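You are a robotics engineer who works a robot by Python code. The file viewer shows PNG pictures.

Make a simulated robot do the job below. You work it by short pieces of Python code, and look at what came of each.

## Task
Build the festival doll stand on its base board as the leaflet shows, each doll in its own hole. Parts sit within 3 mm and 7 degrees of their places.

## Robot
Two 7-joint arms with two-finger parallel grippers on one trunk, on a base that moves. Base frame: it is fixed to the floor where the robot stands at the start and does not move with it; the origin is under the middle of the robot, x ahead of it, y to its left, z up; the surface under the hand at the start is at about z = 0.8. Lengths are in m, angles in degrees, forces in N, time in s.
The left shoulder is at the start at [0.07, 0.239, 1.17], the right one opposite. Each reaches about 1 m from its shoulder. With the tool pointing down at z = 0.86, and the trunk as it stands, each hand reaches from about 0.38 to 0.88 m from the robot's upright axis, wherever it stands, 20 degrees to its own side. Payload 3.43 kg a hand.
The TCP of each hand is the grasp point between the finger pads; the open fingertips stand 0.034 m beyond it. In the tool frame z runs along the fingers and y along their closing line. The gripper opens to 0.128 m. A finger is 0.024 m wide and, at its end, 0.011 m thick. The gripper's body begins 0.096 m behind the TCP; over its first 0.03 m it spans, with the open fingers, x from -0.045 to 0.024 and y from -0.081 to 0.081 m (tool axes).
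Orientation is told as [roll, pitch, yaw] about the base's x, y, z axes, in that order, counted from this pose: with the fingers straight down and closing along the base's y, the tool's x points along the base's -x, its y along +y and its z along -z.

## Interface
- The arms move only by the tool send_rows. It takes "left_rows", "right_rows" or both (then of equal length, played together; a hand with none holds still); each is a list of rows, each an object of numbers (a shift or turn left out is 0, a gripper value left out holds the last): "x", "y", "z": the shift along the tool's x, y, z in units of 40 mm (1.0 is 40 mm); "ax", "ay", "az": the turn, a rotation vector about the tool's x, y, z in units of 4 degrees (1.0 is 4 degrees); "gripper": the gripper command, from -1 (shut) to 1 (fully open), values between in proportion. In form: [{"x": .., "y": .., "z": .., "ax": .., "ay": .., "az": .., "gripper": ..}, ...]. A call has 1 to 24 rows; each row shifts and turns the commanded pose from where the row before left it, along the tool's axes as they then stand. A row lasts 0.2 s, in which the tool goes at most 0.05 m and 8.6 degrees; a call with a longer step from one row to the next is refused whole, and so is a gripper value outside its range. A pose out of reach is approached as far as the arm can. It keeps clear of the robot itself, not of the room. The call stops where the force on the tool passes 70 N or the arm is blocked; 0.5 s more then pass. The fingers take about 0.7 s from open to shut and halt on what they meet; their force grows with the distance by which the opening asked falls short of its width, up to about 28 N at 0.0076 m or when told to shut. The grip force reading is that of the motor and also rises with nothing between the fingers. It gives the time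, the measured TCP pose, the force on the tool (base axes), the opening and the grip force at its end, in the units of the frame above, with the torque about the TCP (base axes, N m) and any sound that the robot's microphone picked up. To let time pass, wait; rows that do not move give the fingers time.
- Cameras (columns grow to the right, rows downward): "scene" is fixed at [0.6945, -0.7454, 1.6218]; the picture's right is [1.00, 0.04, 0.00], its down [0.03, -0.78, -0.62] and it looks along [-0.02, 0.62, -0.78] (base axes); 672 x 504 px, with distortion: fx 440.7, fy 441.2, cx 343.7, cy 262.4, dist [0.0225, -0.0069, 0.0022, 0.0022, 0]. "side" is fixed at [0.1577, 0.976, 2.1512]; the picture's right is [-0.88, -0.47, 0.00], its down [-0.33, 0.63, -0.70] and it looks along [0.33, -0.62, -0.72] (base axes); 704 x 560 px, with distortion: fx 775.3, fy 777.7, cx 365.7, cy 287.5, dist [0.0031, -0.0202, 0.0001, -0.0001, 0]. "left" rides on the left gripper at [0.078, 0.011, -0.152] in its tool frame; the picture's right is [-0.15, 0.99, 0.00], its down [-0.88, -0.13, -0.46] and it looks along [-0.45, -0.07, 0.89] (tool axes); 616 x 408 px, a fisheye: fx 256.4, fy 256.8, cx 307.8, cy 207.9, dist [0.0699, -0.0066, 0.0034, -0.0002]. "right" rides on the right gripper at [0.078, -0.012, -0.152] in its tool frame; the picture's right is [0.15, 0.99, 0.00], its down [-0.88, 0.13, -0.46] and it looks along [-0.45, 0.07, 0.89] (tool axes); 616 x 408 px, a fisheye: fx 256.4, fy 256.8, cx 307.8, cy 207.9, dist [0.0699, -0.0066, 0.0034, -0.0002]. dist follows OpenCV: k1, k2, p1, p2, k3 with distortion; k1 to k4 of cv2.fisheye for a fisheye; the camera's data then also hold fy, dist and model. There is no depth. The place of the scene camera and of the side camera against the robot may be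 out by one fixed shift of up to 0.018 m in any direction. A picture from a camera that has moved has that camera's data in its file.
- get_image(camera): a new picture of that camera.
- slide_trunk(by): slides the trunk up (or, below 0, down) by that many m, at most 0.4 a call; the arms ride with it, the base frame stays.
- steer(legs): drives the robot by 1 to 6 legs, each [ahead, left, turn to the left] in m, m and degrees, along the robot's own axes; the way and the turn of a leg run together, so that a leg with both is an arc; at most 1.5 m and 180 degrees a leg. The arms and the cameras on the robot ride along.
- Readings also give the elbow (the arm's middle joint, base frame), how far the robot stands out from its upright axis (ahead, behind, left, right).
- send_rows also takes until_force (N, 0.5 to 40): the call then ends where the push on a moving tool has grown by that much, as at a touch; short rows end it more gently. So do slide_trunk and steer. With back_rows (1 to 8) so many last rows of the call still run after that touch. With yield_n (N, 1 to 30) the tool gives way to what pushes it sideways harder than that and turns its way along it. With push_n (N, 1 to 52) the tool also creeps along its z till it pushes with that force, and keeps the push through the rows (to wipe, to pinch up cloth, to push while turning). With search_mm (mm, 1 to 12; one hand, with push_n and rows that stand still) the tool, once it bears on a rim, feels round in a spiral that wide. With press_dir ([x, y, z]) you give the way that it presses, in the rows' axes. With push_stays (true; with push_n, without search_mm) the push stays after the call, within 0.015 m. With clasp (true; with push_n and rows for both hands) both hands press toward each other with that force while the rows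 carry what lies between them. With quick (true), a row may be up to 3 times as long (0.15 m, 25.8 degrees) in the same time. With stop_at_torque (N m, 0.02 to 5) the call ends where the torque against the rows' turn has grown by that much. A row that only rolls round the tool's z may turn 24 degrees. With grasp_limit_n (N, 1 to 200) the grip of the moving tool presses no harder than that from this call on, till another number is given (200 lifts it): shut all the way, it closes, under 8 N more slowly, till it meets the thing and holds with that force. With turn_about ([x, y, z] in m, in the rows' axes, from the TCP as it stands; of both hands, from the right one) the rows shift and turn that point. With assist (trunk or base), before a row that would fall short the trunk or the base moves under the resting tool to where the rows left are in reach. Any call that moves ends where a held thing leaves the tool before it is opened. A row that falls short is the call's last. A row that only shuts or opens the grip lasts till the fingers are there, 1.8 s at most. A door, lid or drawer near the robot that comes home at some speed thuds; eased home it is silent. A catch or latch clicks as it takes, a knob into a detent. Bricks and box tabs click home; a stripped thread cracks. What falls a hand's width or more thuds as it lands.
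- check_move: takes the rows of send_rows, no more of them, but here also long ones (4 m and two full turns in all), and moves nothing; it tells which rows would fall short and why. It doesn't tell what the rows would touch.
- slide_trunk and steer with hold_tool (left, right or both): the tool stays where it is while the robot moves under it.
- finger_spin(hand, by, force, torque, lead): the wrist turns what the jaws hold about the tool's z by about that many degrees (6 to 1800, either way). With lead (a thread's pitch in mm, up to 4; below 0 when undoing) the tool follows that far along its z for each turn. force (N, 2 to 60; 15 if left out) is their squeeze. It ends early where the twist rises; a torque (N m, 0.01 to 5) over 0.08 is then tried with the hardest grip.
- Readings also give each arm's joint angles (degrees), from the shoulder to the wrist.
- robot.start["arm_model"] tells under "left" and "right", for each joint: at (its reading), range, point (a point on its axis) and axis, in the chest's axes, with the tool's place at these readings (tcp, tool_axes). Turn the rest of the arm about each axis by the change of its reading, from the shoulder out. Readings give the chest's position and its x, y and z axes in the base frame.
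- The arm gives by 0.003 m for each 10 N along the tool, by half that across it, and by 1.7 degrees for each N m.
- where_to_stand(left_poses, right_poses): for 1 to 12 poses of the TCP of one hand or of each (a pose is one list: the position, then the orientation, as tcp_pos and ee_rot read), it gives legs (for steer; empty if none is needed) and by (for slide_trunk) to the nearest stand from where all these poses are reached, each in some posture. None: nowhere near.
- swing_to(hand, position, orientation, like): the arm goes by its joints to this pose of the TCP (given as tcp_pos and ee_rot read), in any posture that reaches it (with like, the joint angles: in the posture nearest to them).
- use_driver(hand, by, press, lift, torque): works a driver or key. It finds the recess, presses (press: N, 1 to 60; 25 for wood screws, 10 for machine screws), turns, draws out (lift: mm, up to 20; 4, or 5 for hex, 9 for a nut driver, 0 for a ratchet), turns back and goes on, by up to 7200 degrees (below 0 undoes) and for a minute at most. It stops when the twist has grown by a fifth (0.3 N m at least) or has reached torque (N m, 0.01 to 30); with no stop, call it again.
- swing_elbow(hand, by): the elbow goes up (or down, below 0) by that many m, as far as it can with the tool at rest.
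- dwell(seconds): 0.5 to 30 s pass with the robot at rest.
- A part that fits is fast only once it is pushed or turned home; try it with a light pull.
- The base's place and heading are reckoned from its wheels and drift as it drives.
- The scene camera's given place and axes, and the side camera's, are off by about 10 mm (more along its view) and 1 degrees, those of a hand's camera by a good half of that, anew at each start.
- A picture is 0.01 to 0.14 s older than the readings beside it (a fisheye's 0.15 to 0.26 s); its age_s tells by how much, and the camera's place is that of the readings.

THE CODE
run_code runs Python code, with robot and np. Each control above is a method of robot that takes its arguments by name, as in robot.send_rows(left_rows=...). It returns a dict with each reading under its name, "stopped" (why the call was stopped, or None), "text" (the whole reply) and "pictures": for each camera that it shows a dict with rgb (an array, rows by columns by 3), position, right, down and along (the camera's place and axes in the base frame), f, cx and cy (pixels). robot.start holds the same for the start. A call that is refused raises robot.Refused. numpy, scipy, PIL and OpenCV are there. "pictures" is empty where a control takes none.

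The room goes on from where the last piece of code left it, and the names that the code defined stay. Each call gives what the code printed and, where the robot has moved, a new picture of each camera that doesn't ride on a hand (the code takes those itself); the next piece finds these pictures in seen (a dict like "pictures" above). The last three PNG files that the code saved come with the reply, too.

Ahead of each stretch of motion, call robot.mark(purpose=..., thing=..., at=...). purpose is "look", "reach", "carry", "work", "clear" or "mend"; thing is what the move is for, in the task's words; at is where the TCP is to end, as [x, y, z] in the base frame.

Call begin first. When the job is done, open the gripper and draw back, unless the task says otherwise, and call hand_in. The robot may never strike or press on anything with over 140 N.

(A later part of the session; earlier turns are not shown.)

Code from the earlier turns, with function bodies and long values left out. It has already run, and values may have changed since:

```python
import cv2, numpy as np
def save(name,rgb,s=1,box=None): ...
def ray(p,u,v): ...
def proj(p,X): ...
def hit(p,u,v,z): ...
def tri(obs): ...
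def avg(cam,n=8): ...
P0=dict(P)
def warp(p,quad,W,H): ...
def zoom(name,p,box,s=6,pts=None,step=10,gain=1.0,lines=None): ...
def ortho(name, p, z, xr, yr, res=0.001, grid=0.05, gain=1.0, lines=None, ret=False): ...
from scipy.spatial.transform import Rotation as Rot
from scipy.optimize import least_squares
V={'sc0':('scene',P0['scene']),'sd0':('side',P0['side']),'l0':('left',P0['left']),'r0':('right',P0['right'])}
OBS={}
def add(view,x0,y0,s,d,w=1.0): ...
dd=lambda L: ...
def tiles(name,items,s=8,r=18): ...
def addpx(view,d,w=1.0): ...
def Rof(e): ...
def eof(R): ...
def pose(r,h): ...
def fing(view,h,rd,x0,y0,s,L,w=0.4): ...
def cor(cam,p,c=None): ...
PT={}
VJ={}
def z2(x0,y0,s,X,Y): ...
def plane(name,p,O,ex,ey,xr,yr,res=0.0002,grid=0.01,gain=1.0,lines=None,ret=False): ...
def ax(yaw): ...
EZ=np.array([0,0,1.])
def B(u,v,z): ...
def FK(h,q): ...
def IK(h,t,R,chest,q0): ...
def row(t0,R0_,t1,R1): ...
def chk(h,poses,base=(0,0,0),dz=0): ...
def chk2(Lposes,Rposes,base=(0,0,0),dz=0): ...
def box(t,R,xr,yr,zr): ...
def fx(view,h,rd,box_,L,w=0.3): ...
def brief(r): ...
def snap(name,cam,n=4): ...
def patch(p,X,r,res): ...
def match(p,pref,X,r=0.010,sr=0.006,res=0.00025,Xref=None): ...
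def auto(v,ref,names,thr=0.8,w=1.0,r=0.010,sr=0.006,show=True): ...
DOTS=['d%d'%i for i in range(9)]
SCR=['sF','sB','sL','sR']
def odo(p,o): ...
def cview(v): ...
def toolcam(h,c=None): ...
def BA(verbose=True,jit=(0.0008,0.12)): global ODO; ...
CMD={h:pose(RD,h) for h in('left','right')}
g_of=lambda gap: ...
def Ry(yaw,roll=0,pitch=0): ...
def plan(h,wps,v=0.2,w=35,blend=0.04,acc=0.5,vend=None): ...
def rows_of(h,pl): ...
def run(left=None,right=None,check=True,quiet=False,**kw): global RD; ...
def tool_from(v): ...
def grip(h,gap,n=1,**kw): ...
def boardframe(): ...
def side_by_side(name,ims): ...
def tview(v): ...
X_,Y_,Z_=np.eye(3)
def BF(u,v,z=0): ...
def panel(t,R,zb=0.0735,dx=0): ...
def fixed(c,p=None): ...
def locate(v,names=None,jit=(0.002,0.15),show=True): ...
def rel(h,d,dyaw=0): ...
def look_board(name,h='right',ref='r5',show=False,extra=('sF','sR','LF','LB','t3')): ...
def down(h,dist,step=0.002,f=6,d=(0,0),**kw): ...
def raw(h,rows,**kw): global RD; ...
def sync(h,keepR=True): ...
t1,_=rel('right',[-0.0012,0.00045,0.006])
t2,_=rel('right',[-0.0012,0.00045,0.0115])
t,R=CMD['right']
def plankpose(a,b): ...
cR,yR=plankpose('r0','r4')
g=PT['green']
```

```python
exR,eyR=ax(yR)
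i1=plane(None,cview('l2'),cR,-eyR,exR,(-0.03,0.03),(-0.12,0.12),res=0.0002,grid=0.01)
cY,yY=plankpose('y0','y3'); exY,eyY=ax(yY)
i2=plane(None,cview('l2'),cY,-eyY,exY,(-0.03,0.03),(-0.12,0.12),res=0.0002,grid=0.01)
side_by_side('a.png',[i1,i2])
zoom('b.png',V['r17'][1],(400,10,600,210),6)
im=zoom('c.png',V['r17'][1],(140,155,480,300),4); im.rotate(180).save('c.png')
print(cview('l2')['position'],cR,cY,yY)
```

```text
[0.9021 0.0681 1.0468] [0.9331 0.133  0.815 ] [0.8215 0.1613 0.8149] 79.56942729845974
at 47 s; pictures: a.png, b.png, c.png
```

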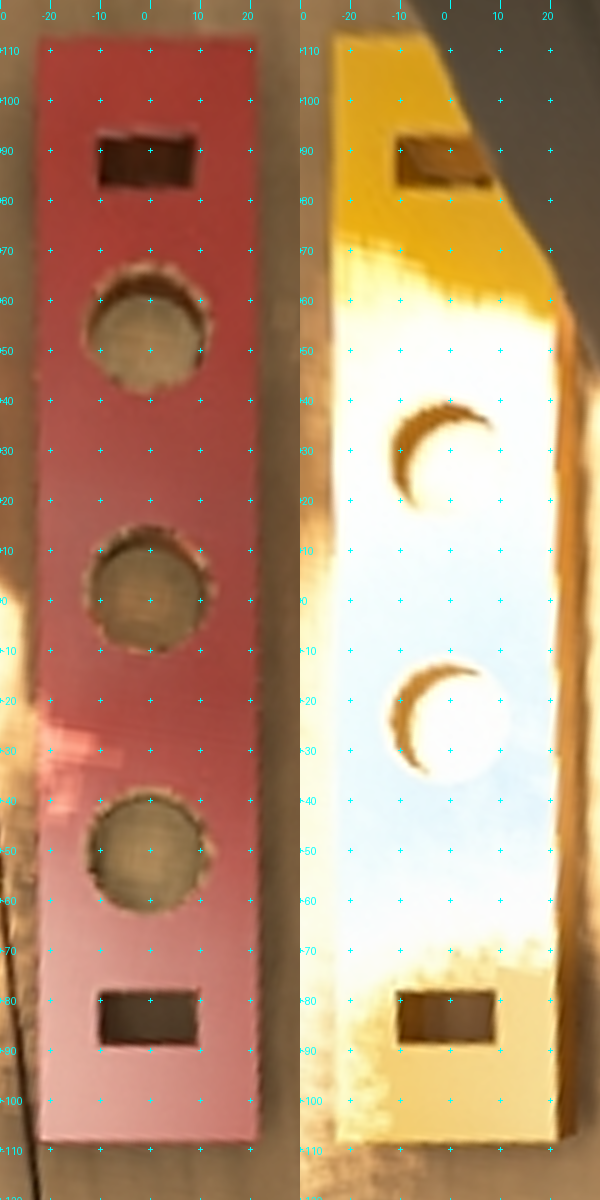

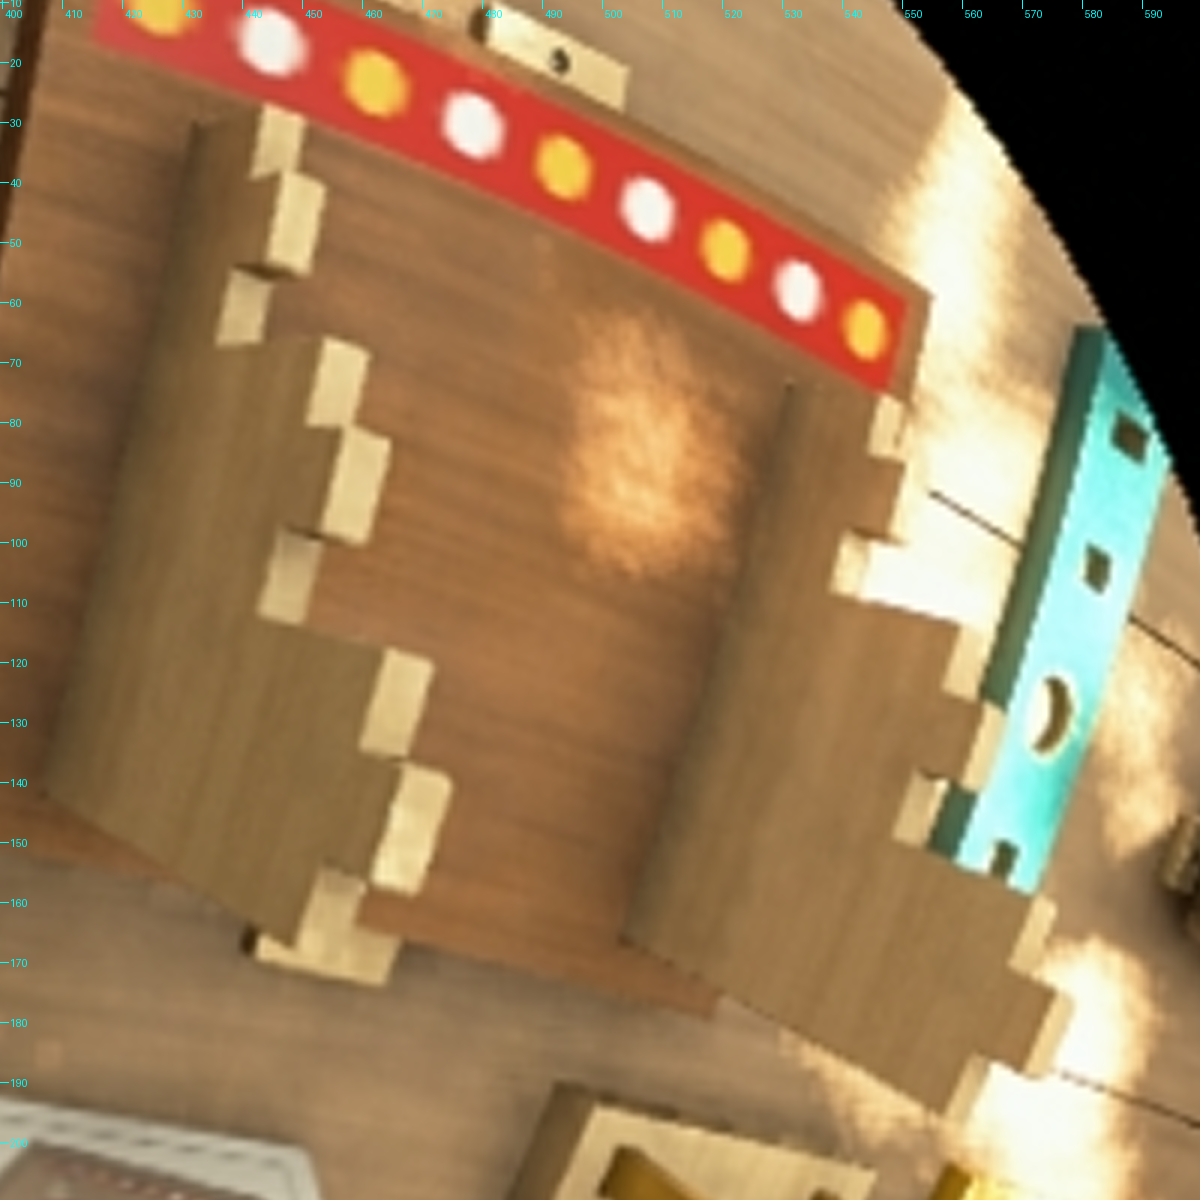

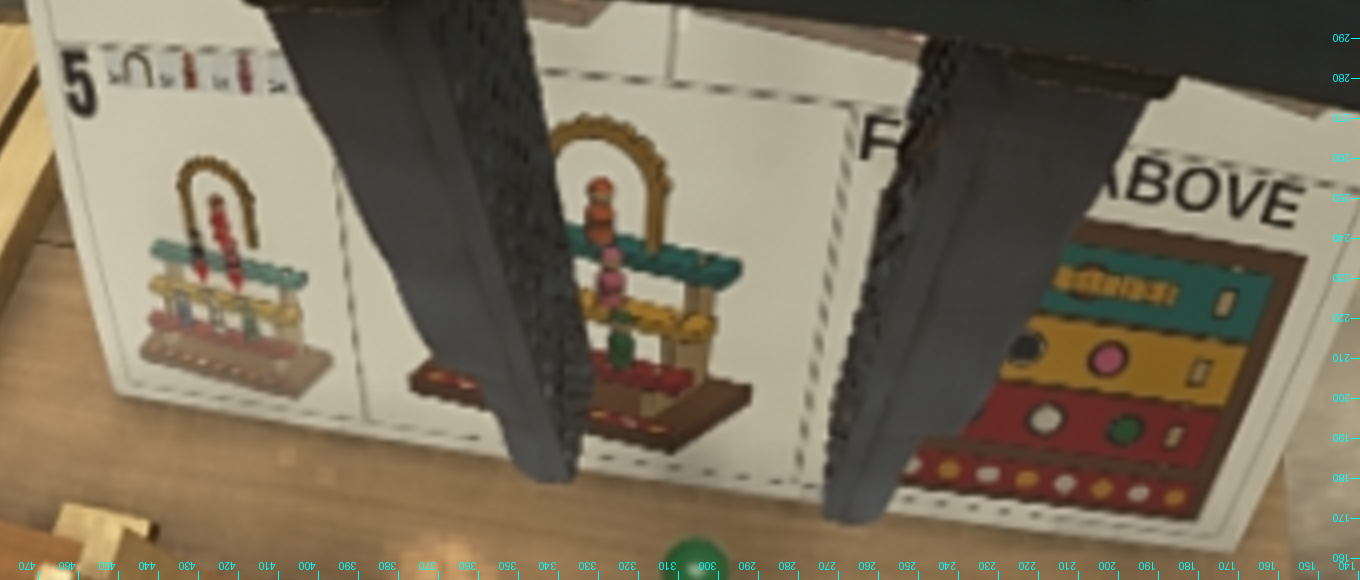

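```python
def addpl(v,O,e1,e2,d,w=1.0):
    p=cview(v)
    for k,(a_,b_) in d.items(): OBS[(v,k)]=(*proj(p,np.asarray(O)+e1*a_/1000+e2*b_/1000),w)
addpl('l2',cR,-eyR,exR,dict(r4=(-0.8,88),r3=(-0.7,54.5),r2=(-0.5,2.2),r1=(-0.4,-50),r0=(-0.3,-83.3)))
addpl('l2',cY,-eyY,exY,dict(y3=(-1.4,88),y0=(-0.6,-83.3)))
add('l2',0,0,2.4,dict(blue=(1226,622)),0.4)
auto('r17','r5',DOTS[:-1]+['sF','sR'],r=0.009,thr=0.7)
add('r17',400,10,6,dict(t0=(1129,437),t1=(1097,569),E0=(296,224),E1=(356,486),E2=(411,828),F1=(987,747),kFR=(592,1105)),0.7)
add('r14',60,0,3,dict(E0=(152,320),E1=(75,530)),0.6)
add('r17',0,0,2.4,dict(green=(734,377)),0.5)
for v in('r15','r16','r11'):
    VOLD[v]=V.pop(v); VJ.pop(v,None)
    for k in [k for k in OBS if k[0]==v]: del OBS[k]
# fingertips of the left hand at this opening
zoom('a.png',V['l2'][1],(230,155,390,225),8,gain=1.3)
BA(jit=(0.0012,0.15))
m,YB=boardframe(); ex,ey=ax(YB); print(m,YB)
for k in('E0','E1'): print(k,np.round([(PT[k]-m)@ex*1000,(PT[k]-m)@ey*1000,(PT[k]-m)[2]*1000],1))
t,R=tool_from('l2'); print(t,eof(R))
for k in('r0','r2','r4'): print(k,R.T@(PT[k]-t))
print(PT['TFL'],PT['r2'])
```

```text
r17 d0(0.4,-1.7|0.98) d1(0.4,-1.7|0.98) d2(0.5,-1.7|0.98) d3(0.5,-1.5|0.98) d4(0.6,-1.4|0.97) d5(0.5,-1.3|0.98) d6(0.6,-1.2|0.98) d7(0.6,-1.2|0.98) sF(0.4,-1.5|0.89) sR(0.3,-0.7|0.90)
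odo [-0.0003 -0.0004  0.0009] tip [-0.0048]
scene [  4.1   8.4 -18.1] [0.14 0.02 0.31] +- [1.8 2.4 2.8] [0.08 0.1  0.09]
side [-2.7  1.2 11.7] [ 0.36  0.1  -0.31] +- [3.5 4.1 3.5] [0.12 0.11 0.08]
left [ 1.3  0.2 11. ] [ 0.12 -0.19 -0.18] +- [0.6 1.5 2.8] [0.13 0.13 0.12]
right [1.7 2.9 6.1] [0.36 0.54 0.05] +- [0.5 1.4 2.8] [0.1 0.1 0.1]
sc0 47 rms 0.23 worst RB 0.63  
sd0 46 rms 0.29 worst RB 1.00  
l0 31 rms 0.15 worst LF 0.49 [-0.1  0.4 -0.5] [-0.04  0.1   0.01]
r0 26 rms 0.21 worst kFR 0.68 [0.9 0.  0. ] [-0.03  0.08 -0.03]
l1 24 rms 0.18 worst t0 0.50 [-0.   1.6 -0.6] [-0.06 -0.08 -0.12]
r1 24 rms 0.31 worst RF 0.81 [-0.1  0.4  0.1] [0.05 0.06 0.06]
r2 17 rms 0.25 worst kFR 0.64 [ 1.6 -0.8  0.6] [ 0.03 -0.07 -0.06]
r3 7 rms 0.25 worst A0 0.44 [0.2 0.2 0.2] [-0.04  0.01 -0.1 ]
r5 17 rms 0.26 worst kFR 0.80 [-0.9 -1.1  1.6] [-0.01 -0.06 -0.08]
r12 6 rms 0.16 worst A0 0.23 [ 1.3 -0.  -1. ] [0.08 0.07 0.03]
r14 19 rms 0.21 worst t4 0.40 [-0.8  1.2 -3.3] [0.06 0.07 0.12]
l2 8 rms 0.14 worst blue 0.35 [-0.2 -1.2  0.2] [ 0.08 -0.07  0.06]
r17 16 rms 0.15 worst green 0.29 [ 0.5 -0.1 -0.7] [-0.05  0.02  0.05]
[ 0.5348 -0.1948  0.8205] -8.5019240372668
E0 [ 47.2 -85.2  42.7]
E1 [ 94.9 -85.1  82.7]
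[0.9328 0.1326 0.9033] [-0.0401  0.2999 74.6946]
r0 [ 0.0839 -0.      0.0888]
r2 [-0.0013  0.0002  0.0886]
r4 [-0.0866  0.0004  0.0878]
[0.5103 0.446  0.8012] [0.9329 0.1335 0.8147]
at 47 s; pictures: a.png
```

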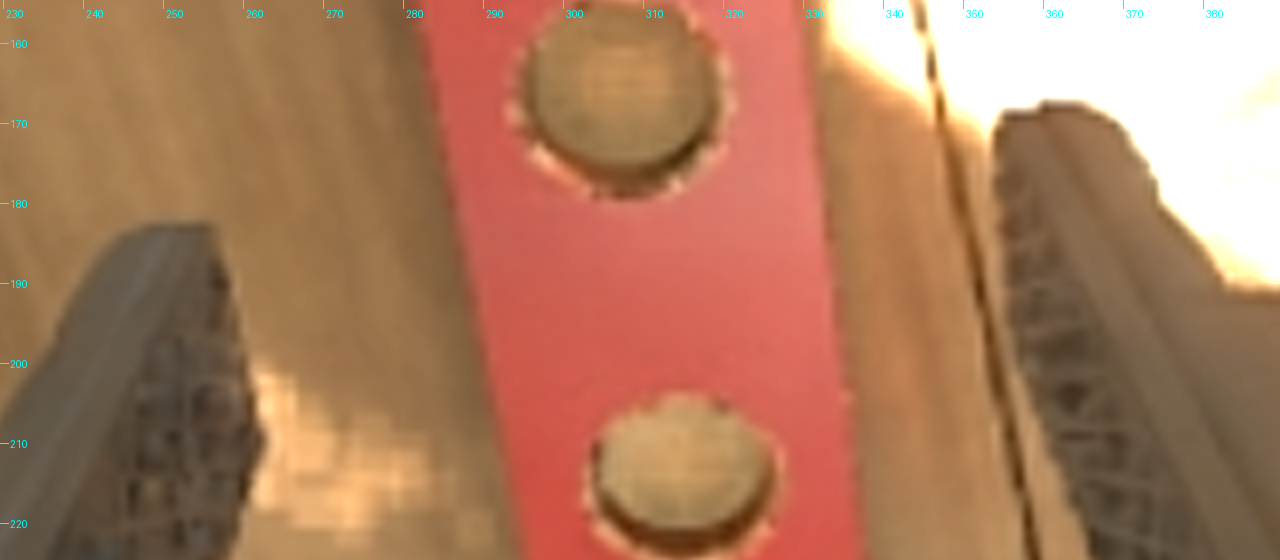

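```python
RL=lambda yaw: Rof([0,-0.25,yaw])
t1,_=rel('left',[-0.0013,0.0002,0.0]); t1=t1-EZ*0.060
r=run(left=plan('left',[(t1,RL(yR),0.062)],v=0.15))
t,R=CMD['left']
rows=[{'z':0.002/0.04}]*8+[{'z':-0.0012/0.04}]
r=raw('left',rows,until_force=2.5,back_rows=1)
snap('l3','left'); auto('l3','l2',['r0','r1','r2','r3','r4','y0'],r=0.016,thr=0.7)
t,R=locate('l3'); print(t,eof(R))
for k in('r0','r2','r4'): print(k,R.T@(PT[k]-t))
zoom('a.png',V['l3'][1],(180,0,500,320),3.5,step=20)
```

```text
t 48.8 rows 4 stopped: None
  left [0.9329 0.1347 0.8432] [0.0, -0.1, 74.6] err mm [-0.4  0.4  3.2] F [0.8, -0.1, 0.4] T [-0.01, 0.0, 0.01] gap 0.062 0.1 elbow [0.6863, 0.3674, 1.1262] q [  72.   24.  -82.   65. -106.   83.  -56.]
  > left joints allow a turn about the tool's z of: [110.0, -250.0]
time: 51.3
left_tcp_pos: [0.9327, 0.1336, 0.8351]
left_ee_rot: [0.0, -0.1, 74.6]
left_wrist_force: [0.2, -0.5, -0.4]
left_torque: [0.03, 0.0, -0.02]
left_finger_gap: 0.062
left_finger_force: 0.0
left_joint angles: [71.4, 23.6, -82.5, 64.7, -105.7, 82.6, -55.9]
left_elbow: [0.6878, 0.3677, 1.1252]
left joints allow a turn about the tool's z of: [110.0, -250.0]
a touch in row 7; it went on from row 9
l3 y0(-0.4,2.3|0.98)
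l3 n 1 rms 0.01 max 0.01 y0 [-1.  -1.9 -0.6] [ 0.03 -0.01 -0.03]
[0.9339 0.1334 0.8354] [-0.0445 -0.1375 74.7655]
r0 [0.0855 0.0009 0.0202]
r2 [0.0002 0.001  0.0207]
r4 [-0.0851  0.001   0.0205]
at 51 s; pictures: scene, side, a.png
```

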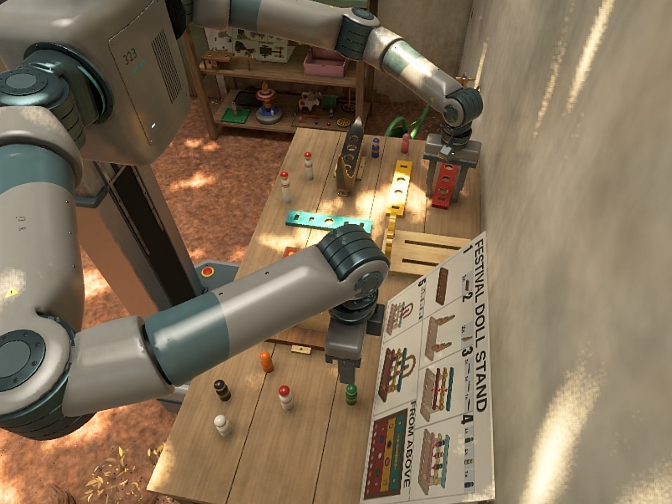

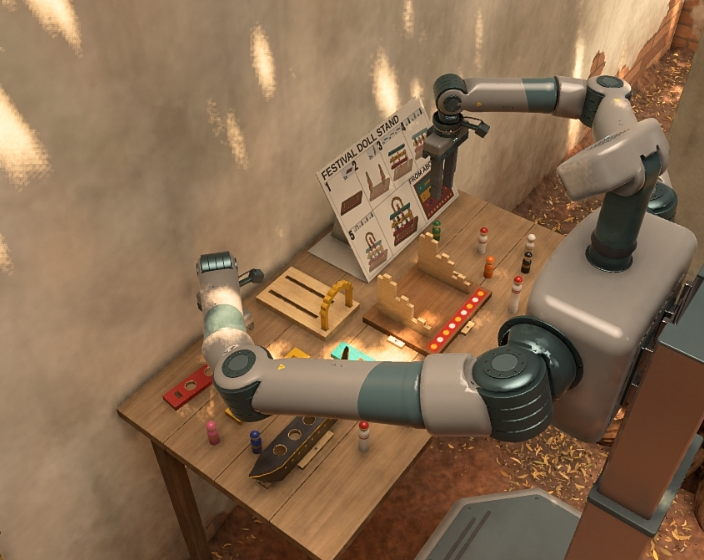

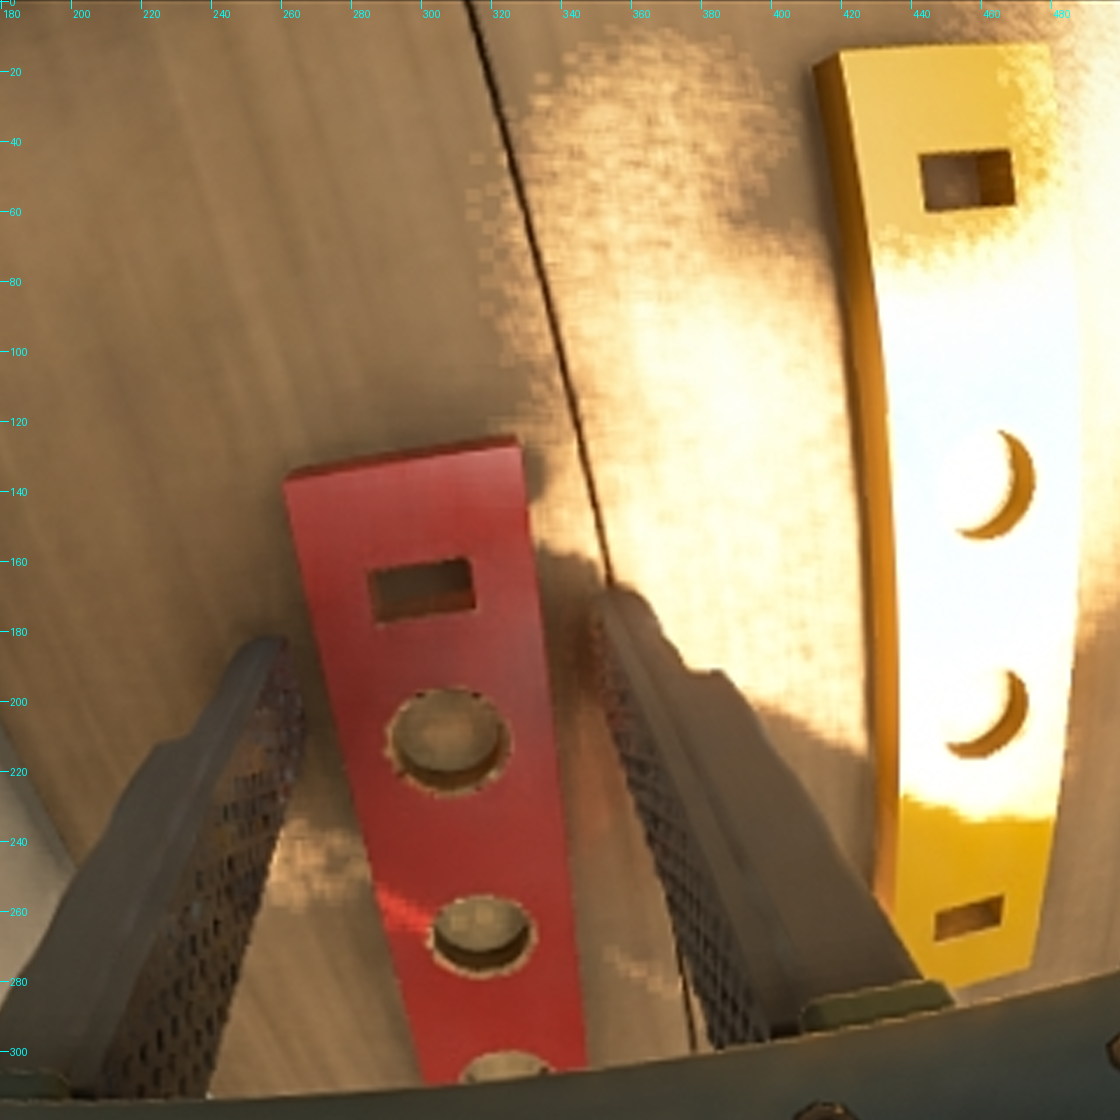

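```python
p=cview('l3')
pts={'r0':(421,591),'r1':(448,740),'r2':(482,936)}
N={k:hit(p,*z2(180,0,3.5,*q_),0.8147) for k,q_ in pts.items()}
t,R=tool_from('l3')
for k in N: print(k,N[k],R.T@(N[k]-t))
a=fixed('scene'); b=fixed('side')
ortho('a.png',a,0.8147,(0.72,1.05),(-0.05,0.42),res=0.0005,grid=0.02)
zoom('b.png',b,(110,300,330,500),5)
d=np.abs(b['rgb'].astype(int)-P0['side']['rgb'].astype(int)).max(2); 
plane('c.png',tview('l3'),[0,0,0.0207],Y_,X_,(-0.04,0.04),(-0.12,0.06),res=0.0002,grid=0.01)
```

```text
r0 [0.9299 0.1139 0.8147] [ 0.0199 -0.0013  0.0206]
r1 [0.938  0.1452 0.8147] [-0.0124 -0.0009  0.0207]
r2 [0.9516 0.1961 0.8147] [-0.0651 -0.0006  0.0208]
at 51 s; pictures: a.png, b.png, c.png
```

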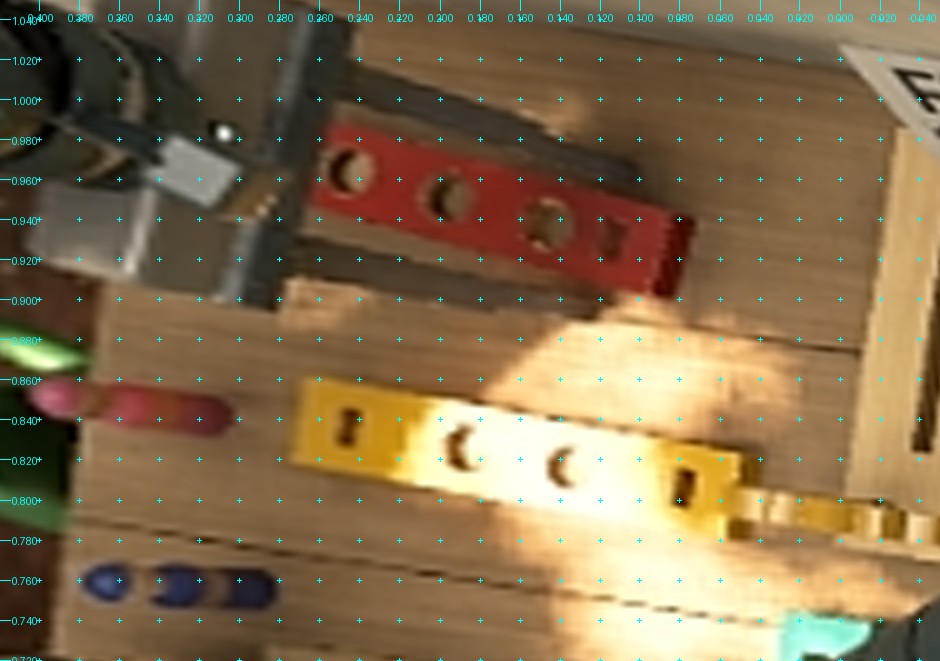

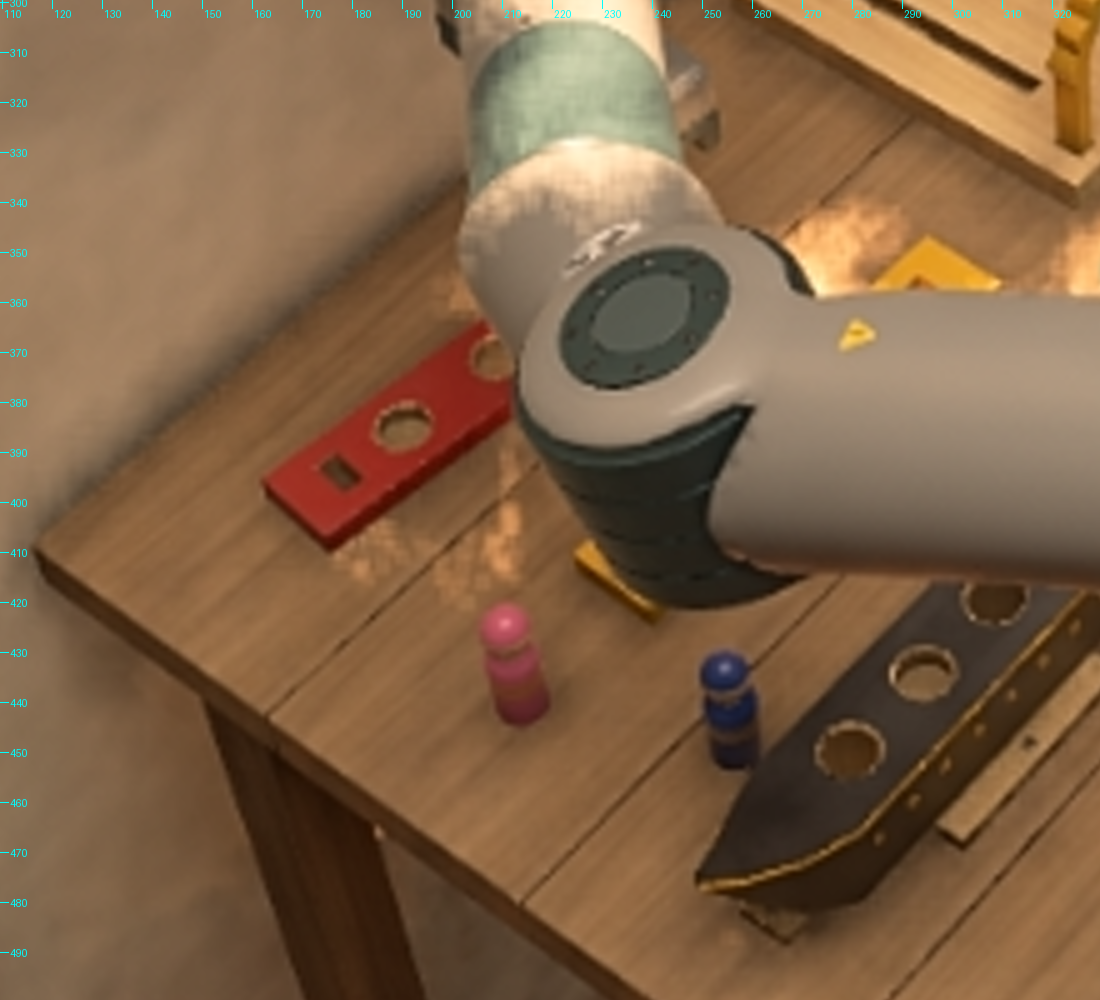

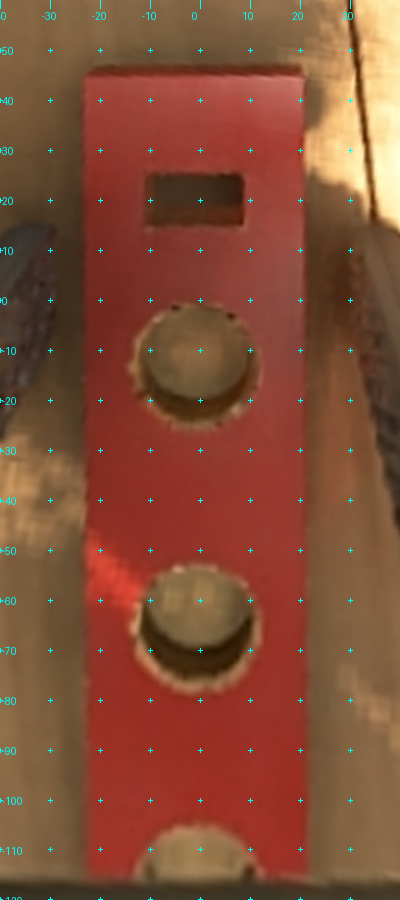

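```python
robot.mark(purpose='mend',thing='red plank',at=[0.9516,0.196,0.836])
t,R=CMD['left']; d=R@np.array([-0.0653,-0.0007,0]); d[2]=0
r=run(left=plan('left',[(t+d*0.3+EZ*0.006,None),(t+d*0.8+EZ*0.006,None),(t+d+EZ*0.001,None)],v=0.12))
snap('l4','left')
plane('a.png',tview('l4'),[0,0,0.0215],Y_,X_,(-0.04,0.04),(-0.12,0.12),res=0.0002,grid=0.01)
```

```text
t 52.7 rows 5 stopped: None
  left [0.9504 0.1975 0.8368] [0.0, 0.0, 74.6] err mm [-0.1  1.1  0.7] F [0.0, -0.8, 0.1] T [-0.02, 0.01, 0.04] gap 0.062 0.1 elbow [0.6811, 0.4048, 1.1288] q [  72.   28.  -82.   63. -104.   82.  -62.]
  > left joints allow a turn about the tool's z of: [110.0, -240.0]
at 53 s; pictures: scene, side, a.png
```

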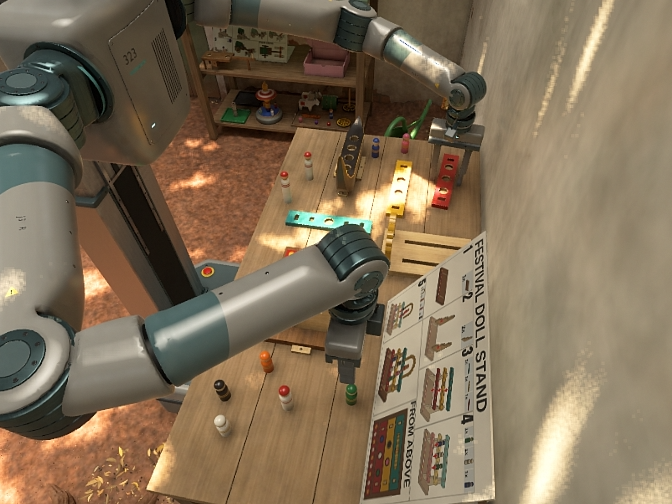

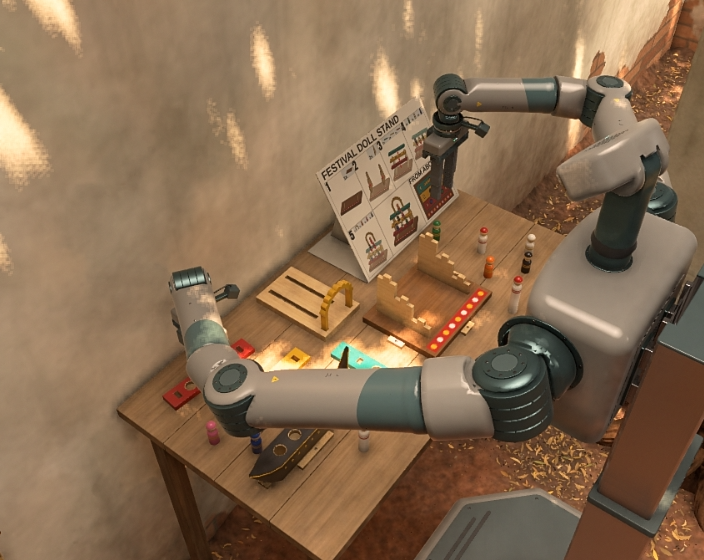

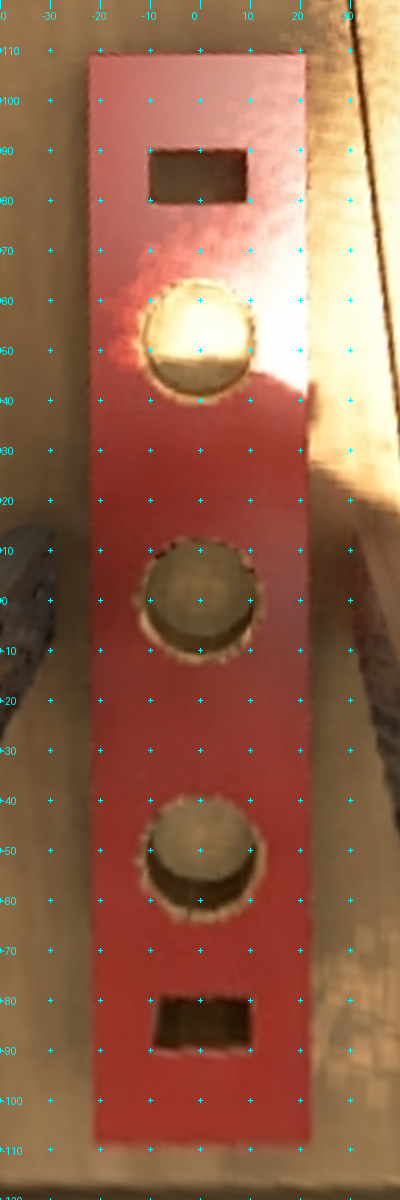

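```python
r=grip('left',None)
t,R=CMD['left']; tgt=BF(0.047,0); hov=BF(0.042,0)
robot.mark(purpose='carry',thing='red plank',at=[tgt[0],tgt[1],0.886])
if abs(r['left_finger_gap']-0.043)<0.004:
    r=run(left=plan('left',[([t[0]-0.005,t[1],0.92],None),([0.86,0.12,1.03],None),([0.66,-0.14,1.03],RL(YB+90)),([hov[0],hov[1],0.99],None),([hov[0],hov[1],0.912],None)],blend=0.05))
    snap('l5','left')
    zoom('a.png',V['l5'][1],(0,0,616,408),2.4,pts=proj(cview('l5'),np.array([PT[k] for k in DOTS+SCR+['E0','E1']])),step=50)
    plane('b.png',tview('l5'),[0,0,0.0225],Y_,X_,(-0.04,0.04),(-0.12,0.12),res=0.0002,grid=0.01)
```

```text
t 53.6 rows 1 stopped: None
  left [0.9504 0.1979 0.8366] [0.1, -0.1, 74.6] err mm [-0.1  1.5  0.5] F [0.2, -0.6, 0.0] T [-0.02, 0.0, 0.0] gap 0.0429 27.9 elbow [0.678, 0.4006, 1.131] q [  72.   28.  -82.   63. -104.   82.  -62.]
  > left joints allow a turn about the tool's z of: [110.0, -240.0]
t 58.6 rows 22 stopped: None
  left [ 0.5753 -0.1989  0.9102] [-0.2, -0.5, 81.5] err mm [-1.   2.1 -1.8] F [0.0, 0.2, -0.1] T [0.0, 0.03, -0.03] gap 0.0429 28.2 elbow [0.6747, 0.1254, 1.1525] q [  76.   -9.  -93.   95. -104.   91.   14.]
  > left joints allow a turn about the tool's z of: [180.0, -170.0]
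at 59 s; pictures: scene, side, a.png, b.png
```

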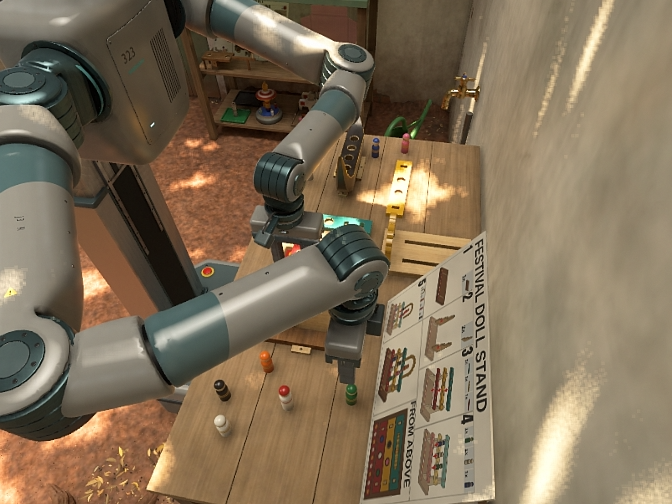

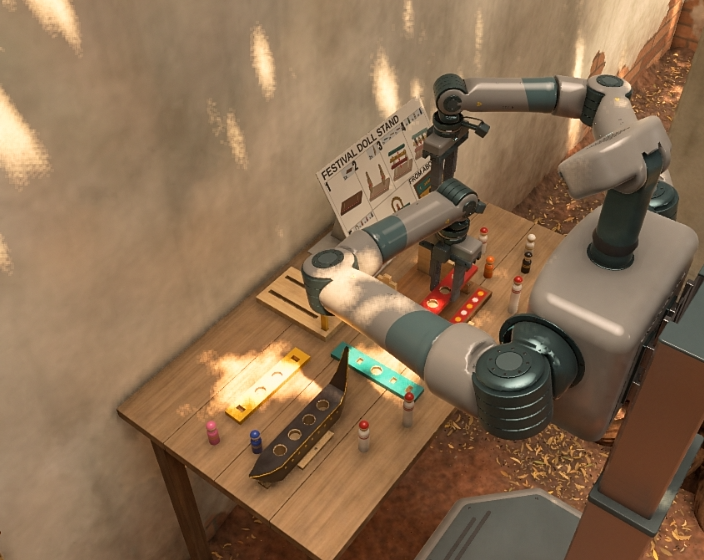

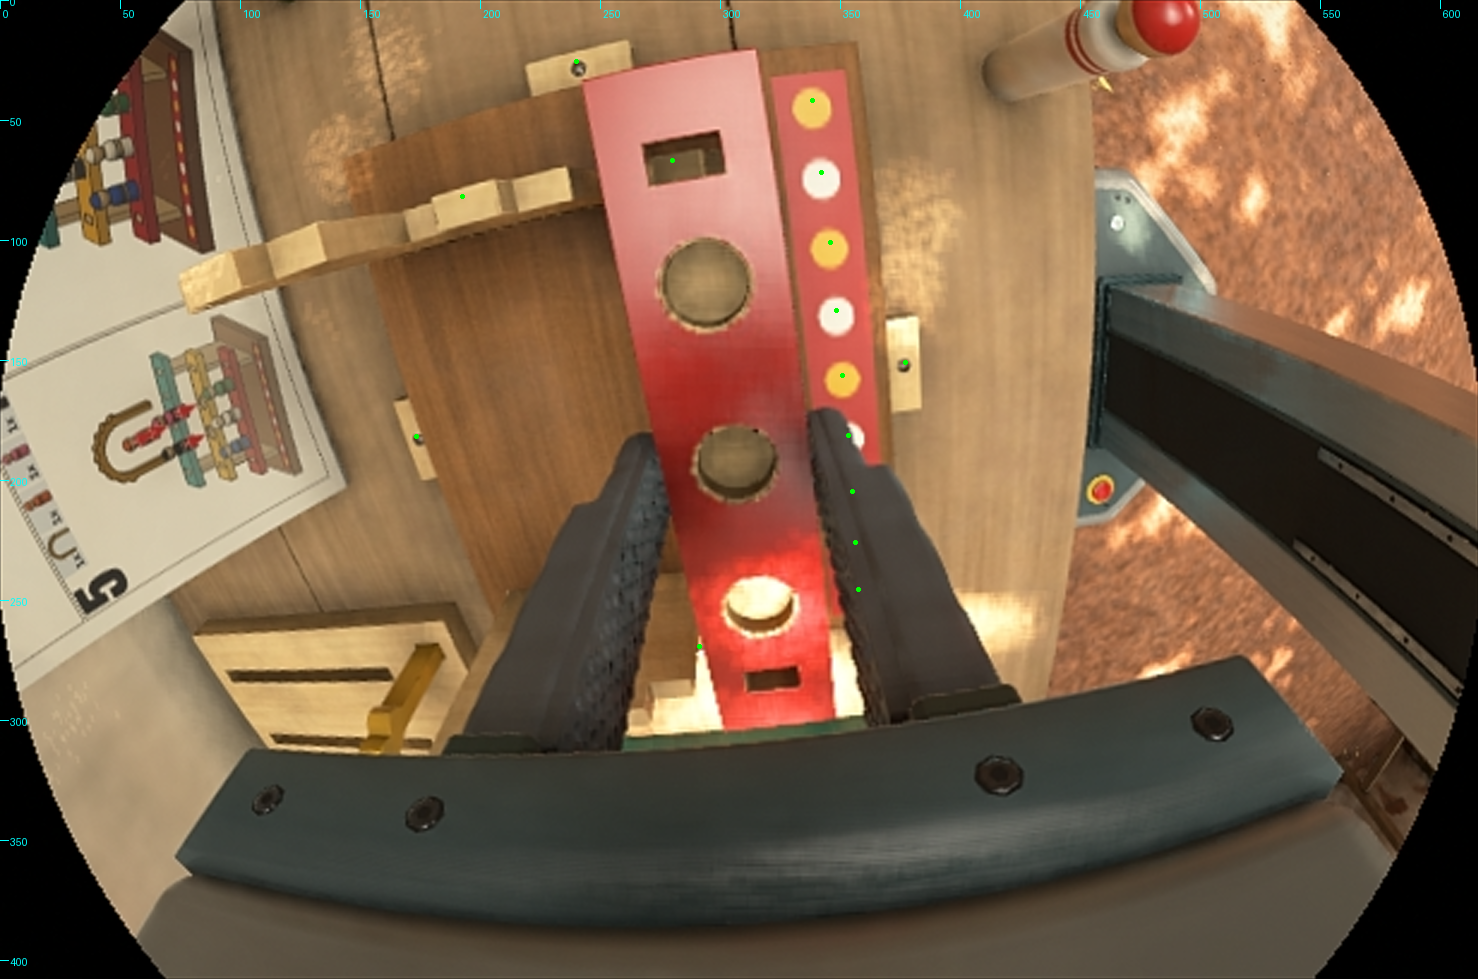

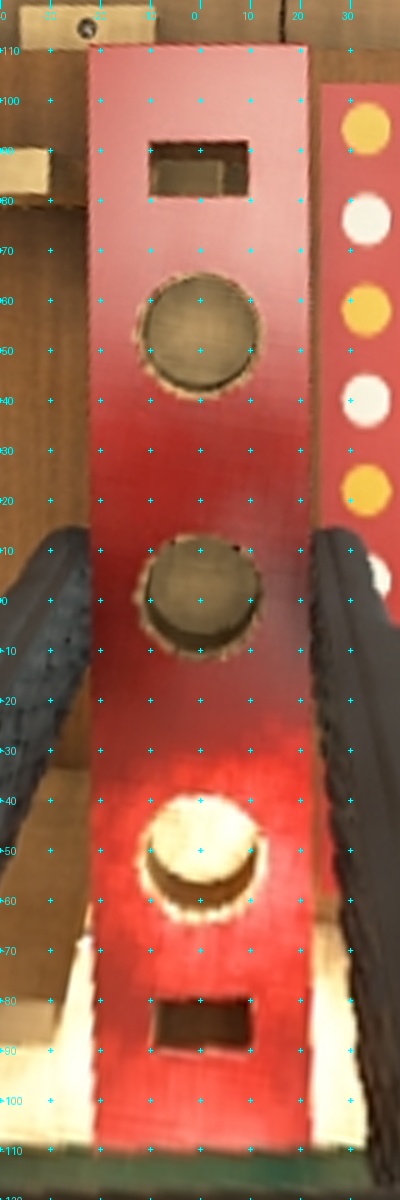

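```python
auto('l5','r5',DOTS[4:]+['sF','sR'],r=0.009,thr=0.7,sr=0.007)
add('l5',0,0,2.4,dict(E1=(468,204),E2=(298,251),kFR=(444,622),sB=(418,438)),0.4)
PT['E2']=BF(0.143,-0.085,0.1227)
t,R=locate('l5'); print(t,eof(R))
for s in(-1,1): print(R.T@(BF(0.0472,0.085*s,0.0427)-t))
def plankfit(v,z0,pts,h='left'):
    """pts: model (x,y) mm -> seen (y,x) mm on the tool plane z0"""
    q=tview(v); M=np.array([[*k,0] for k in pts])/1000
    uv=proj(q,np.array([[b_/1000,a_/1000,z0] for a_,b_ in pts.values()]))
    f=lambda x: np.r_[(proj(q,M@Rot.from_rotvec([0,x[4],x[3]]).as_matrix().T+x[:3])-uv).ravel()/0.25,x[4]/0.006]
    s=least_squares(f,[0,0,z0,0,0],x_scale=0.001); print('plank c',s.x[:3],'yaw %.2f pitch %.2f'%tuple(np.degrees(s.x[3:])),'res',np.abs(s.fun).max().round(1)); return s.x
pk=plankfit('l5',0.0225,{(85,0):(-0.2,86.3),(-85,0):(0.7,-84.7),(52,0):(-0.1,53.2),(0,0):(0.1,0.8),(-52,0):(0.4,-51.5),(110,-22):(-22.3,111.3),(110,22):(21.6,111.3)})
q=tview('l5')
side_by_side('a.png',[plane(None,q,[0,0,z],Y_,X_,(-0.06,0.025),(0.07,0.1),res=0.0001,grid=0.005,gain=1.5) for z in(0.047,)])
plane('b.png',q,[0,0,0.020],Y_,X_,(-0.06,0.025),(-0.1,-0.07),res=0.0001,grid=0.005,gain=1.0)
snap('r18','right'); zoom('c.png',V['r18'][1],(400,0,600,200),5)
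```

```text
l5 d4(0.7,1.4|0.98) d5(0.8,1.6|0.99) d6(0.8,1.7|0.99) d7(1.0,1.9|0.99) d8(1.0,2.2|0.99) sF(0.9,1.5|0.97) sR(0.4,2.9|0.86)
l5 n 11 rms 11.39 max 37.76 E2 [-0.1  0.9 -2.7] [ 0.42 -0.02  0.06]
[ 0.5761 -0.1999  0.9125] [-0.1762 -0.0453 81.4361]
[ 0.0861 -0.0055  0.0492]
[-0.0839 -0.0054  0.0493]
plank c [0.0012 0.0002 0.0218] yaw -0.28 pitch -0.20 res 0.8
at 59 s; pictures: a.png, b.png, c.png
```

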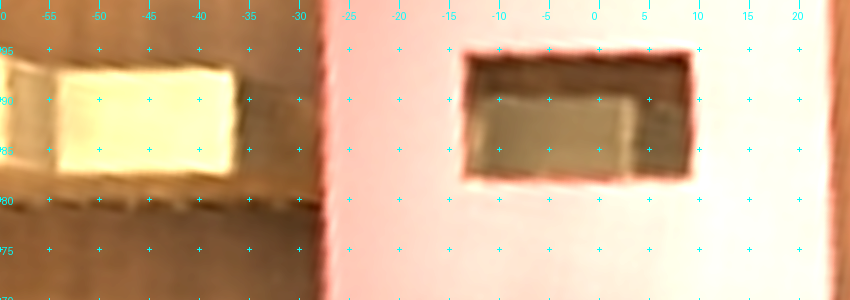

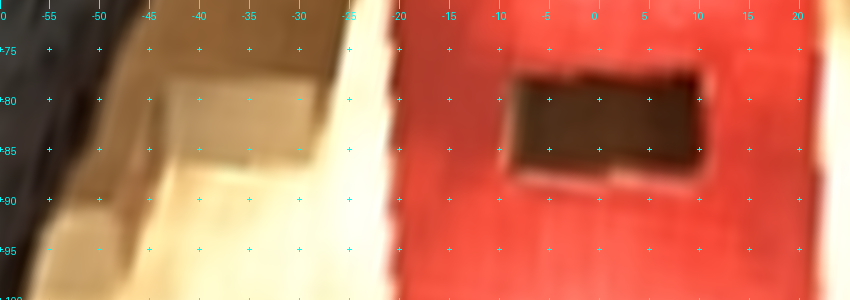

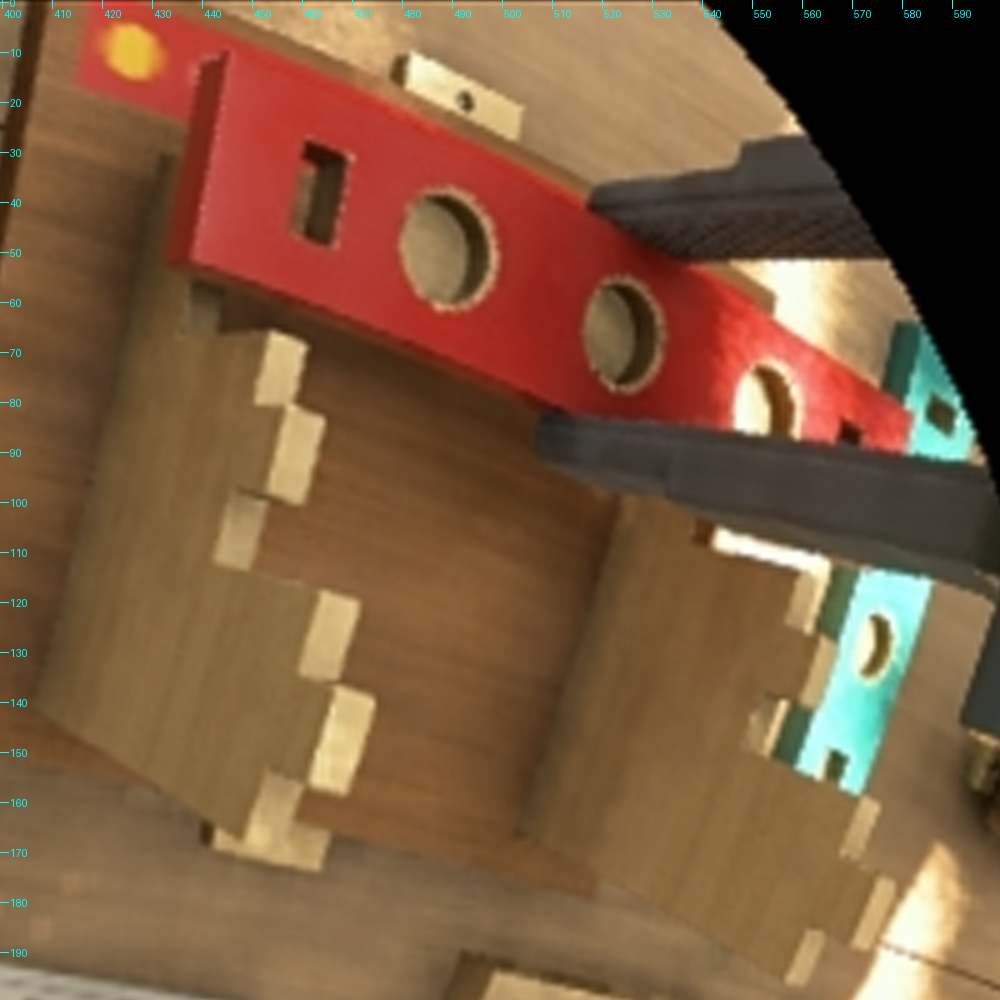

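```python
del OBS[('l5','E2')]
t,R=locate('l5'); print(t,eof(R))
for s in(-1,1): print(R.T@(BF(0.0472,0.085*s,0.0427)-t))
def relR(h,deg): return CMD[h][1]@Rot.from_euler('z',deg,degrees=True).as_matrix()
t1,_=rel('left',[-0.0002,-0.0054,0.0095])
r=run(left=plan('left',[(t1,relR('left',0.25))],v=0.05))
def look_l(name,ref='l5',names=DOTS[4:]+['sF','sR','sB','kFR','E1']):
    snap(name,'left'); auto(name,ref,names,r=0.008,thr=0.8,show=False); return locate(name)
t,R=look_l('l6'); print(t,eof(R))
for s in(-1,1): print(R.T@(BF(0.0472,0.085*s,0.0427)-t))
q=tview('l6')
plane('a.png',q,[0,0,0.036],Y_,X_,(-0.06,0.025),(0.07,0.1),res=0.0001,grid=0.005,gain=1.5)
plane('b.png',q,[0,0,0.0125],Y_,X_,(-0.06,0.025),(-0.1,-0.07),res=0.0001,grid=0.005,gain=1.0)
```

```text
l5 n 10 rms 0.47 max 1.06 sB [-0.1 -0.3 -2.6] [ 0.17 -0.02  0.11]
[ 0.576  -0.2003  0.9122] [-0.1913 -0.2941 81.3933]
[ 0.0859 -0.0056  0.0485]
[-0.0841 -0.0053  0.0494]
t 59.3 rows 2 stopped: None
  left [ 0.5803 -0.2008  0.9017] [-0.2, -0.5, 81.6] err mm [-1.4  0.7 -0.8] F [-0.5, -0.3, -0.7] T [0.03, 0.02, 0.02] gap 0.0429 27.9 elbow [0.6707, 0.1251, 1.1477] q [  76.   -9.  -93.   94. -104.   90.   13.]
  > left joints allow a turn about the tool's z of: [180.0, -170.0]
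l6 n 10 rms 0.08 max 0.11 kFR [ 1.2  0.2 -2.4] [0.17 0.02 0.04]
[ 0.5809 -0.2006  0.904 ] [-0.1326 -0.3882 81.5154]
[ 0.0863 -0.0006  0.0402]
[-0.0837 -0.0006  0.0413]
at 59 s; pictures: scene, side, a.png, b.png
```

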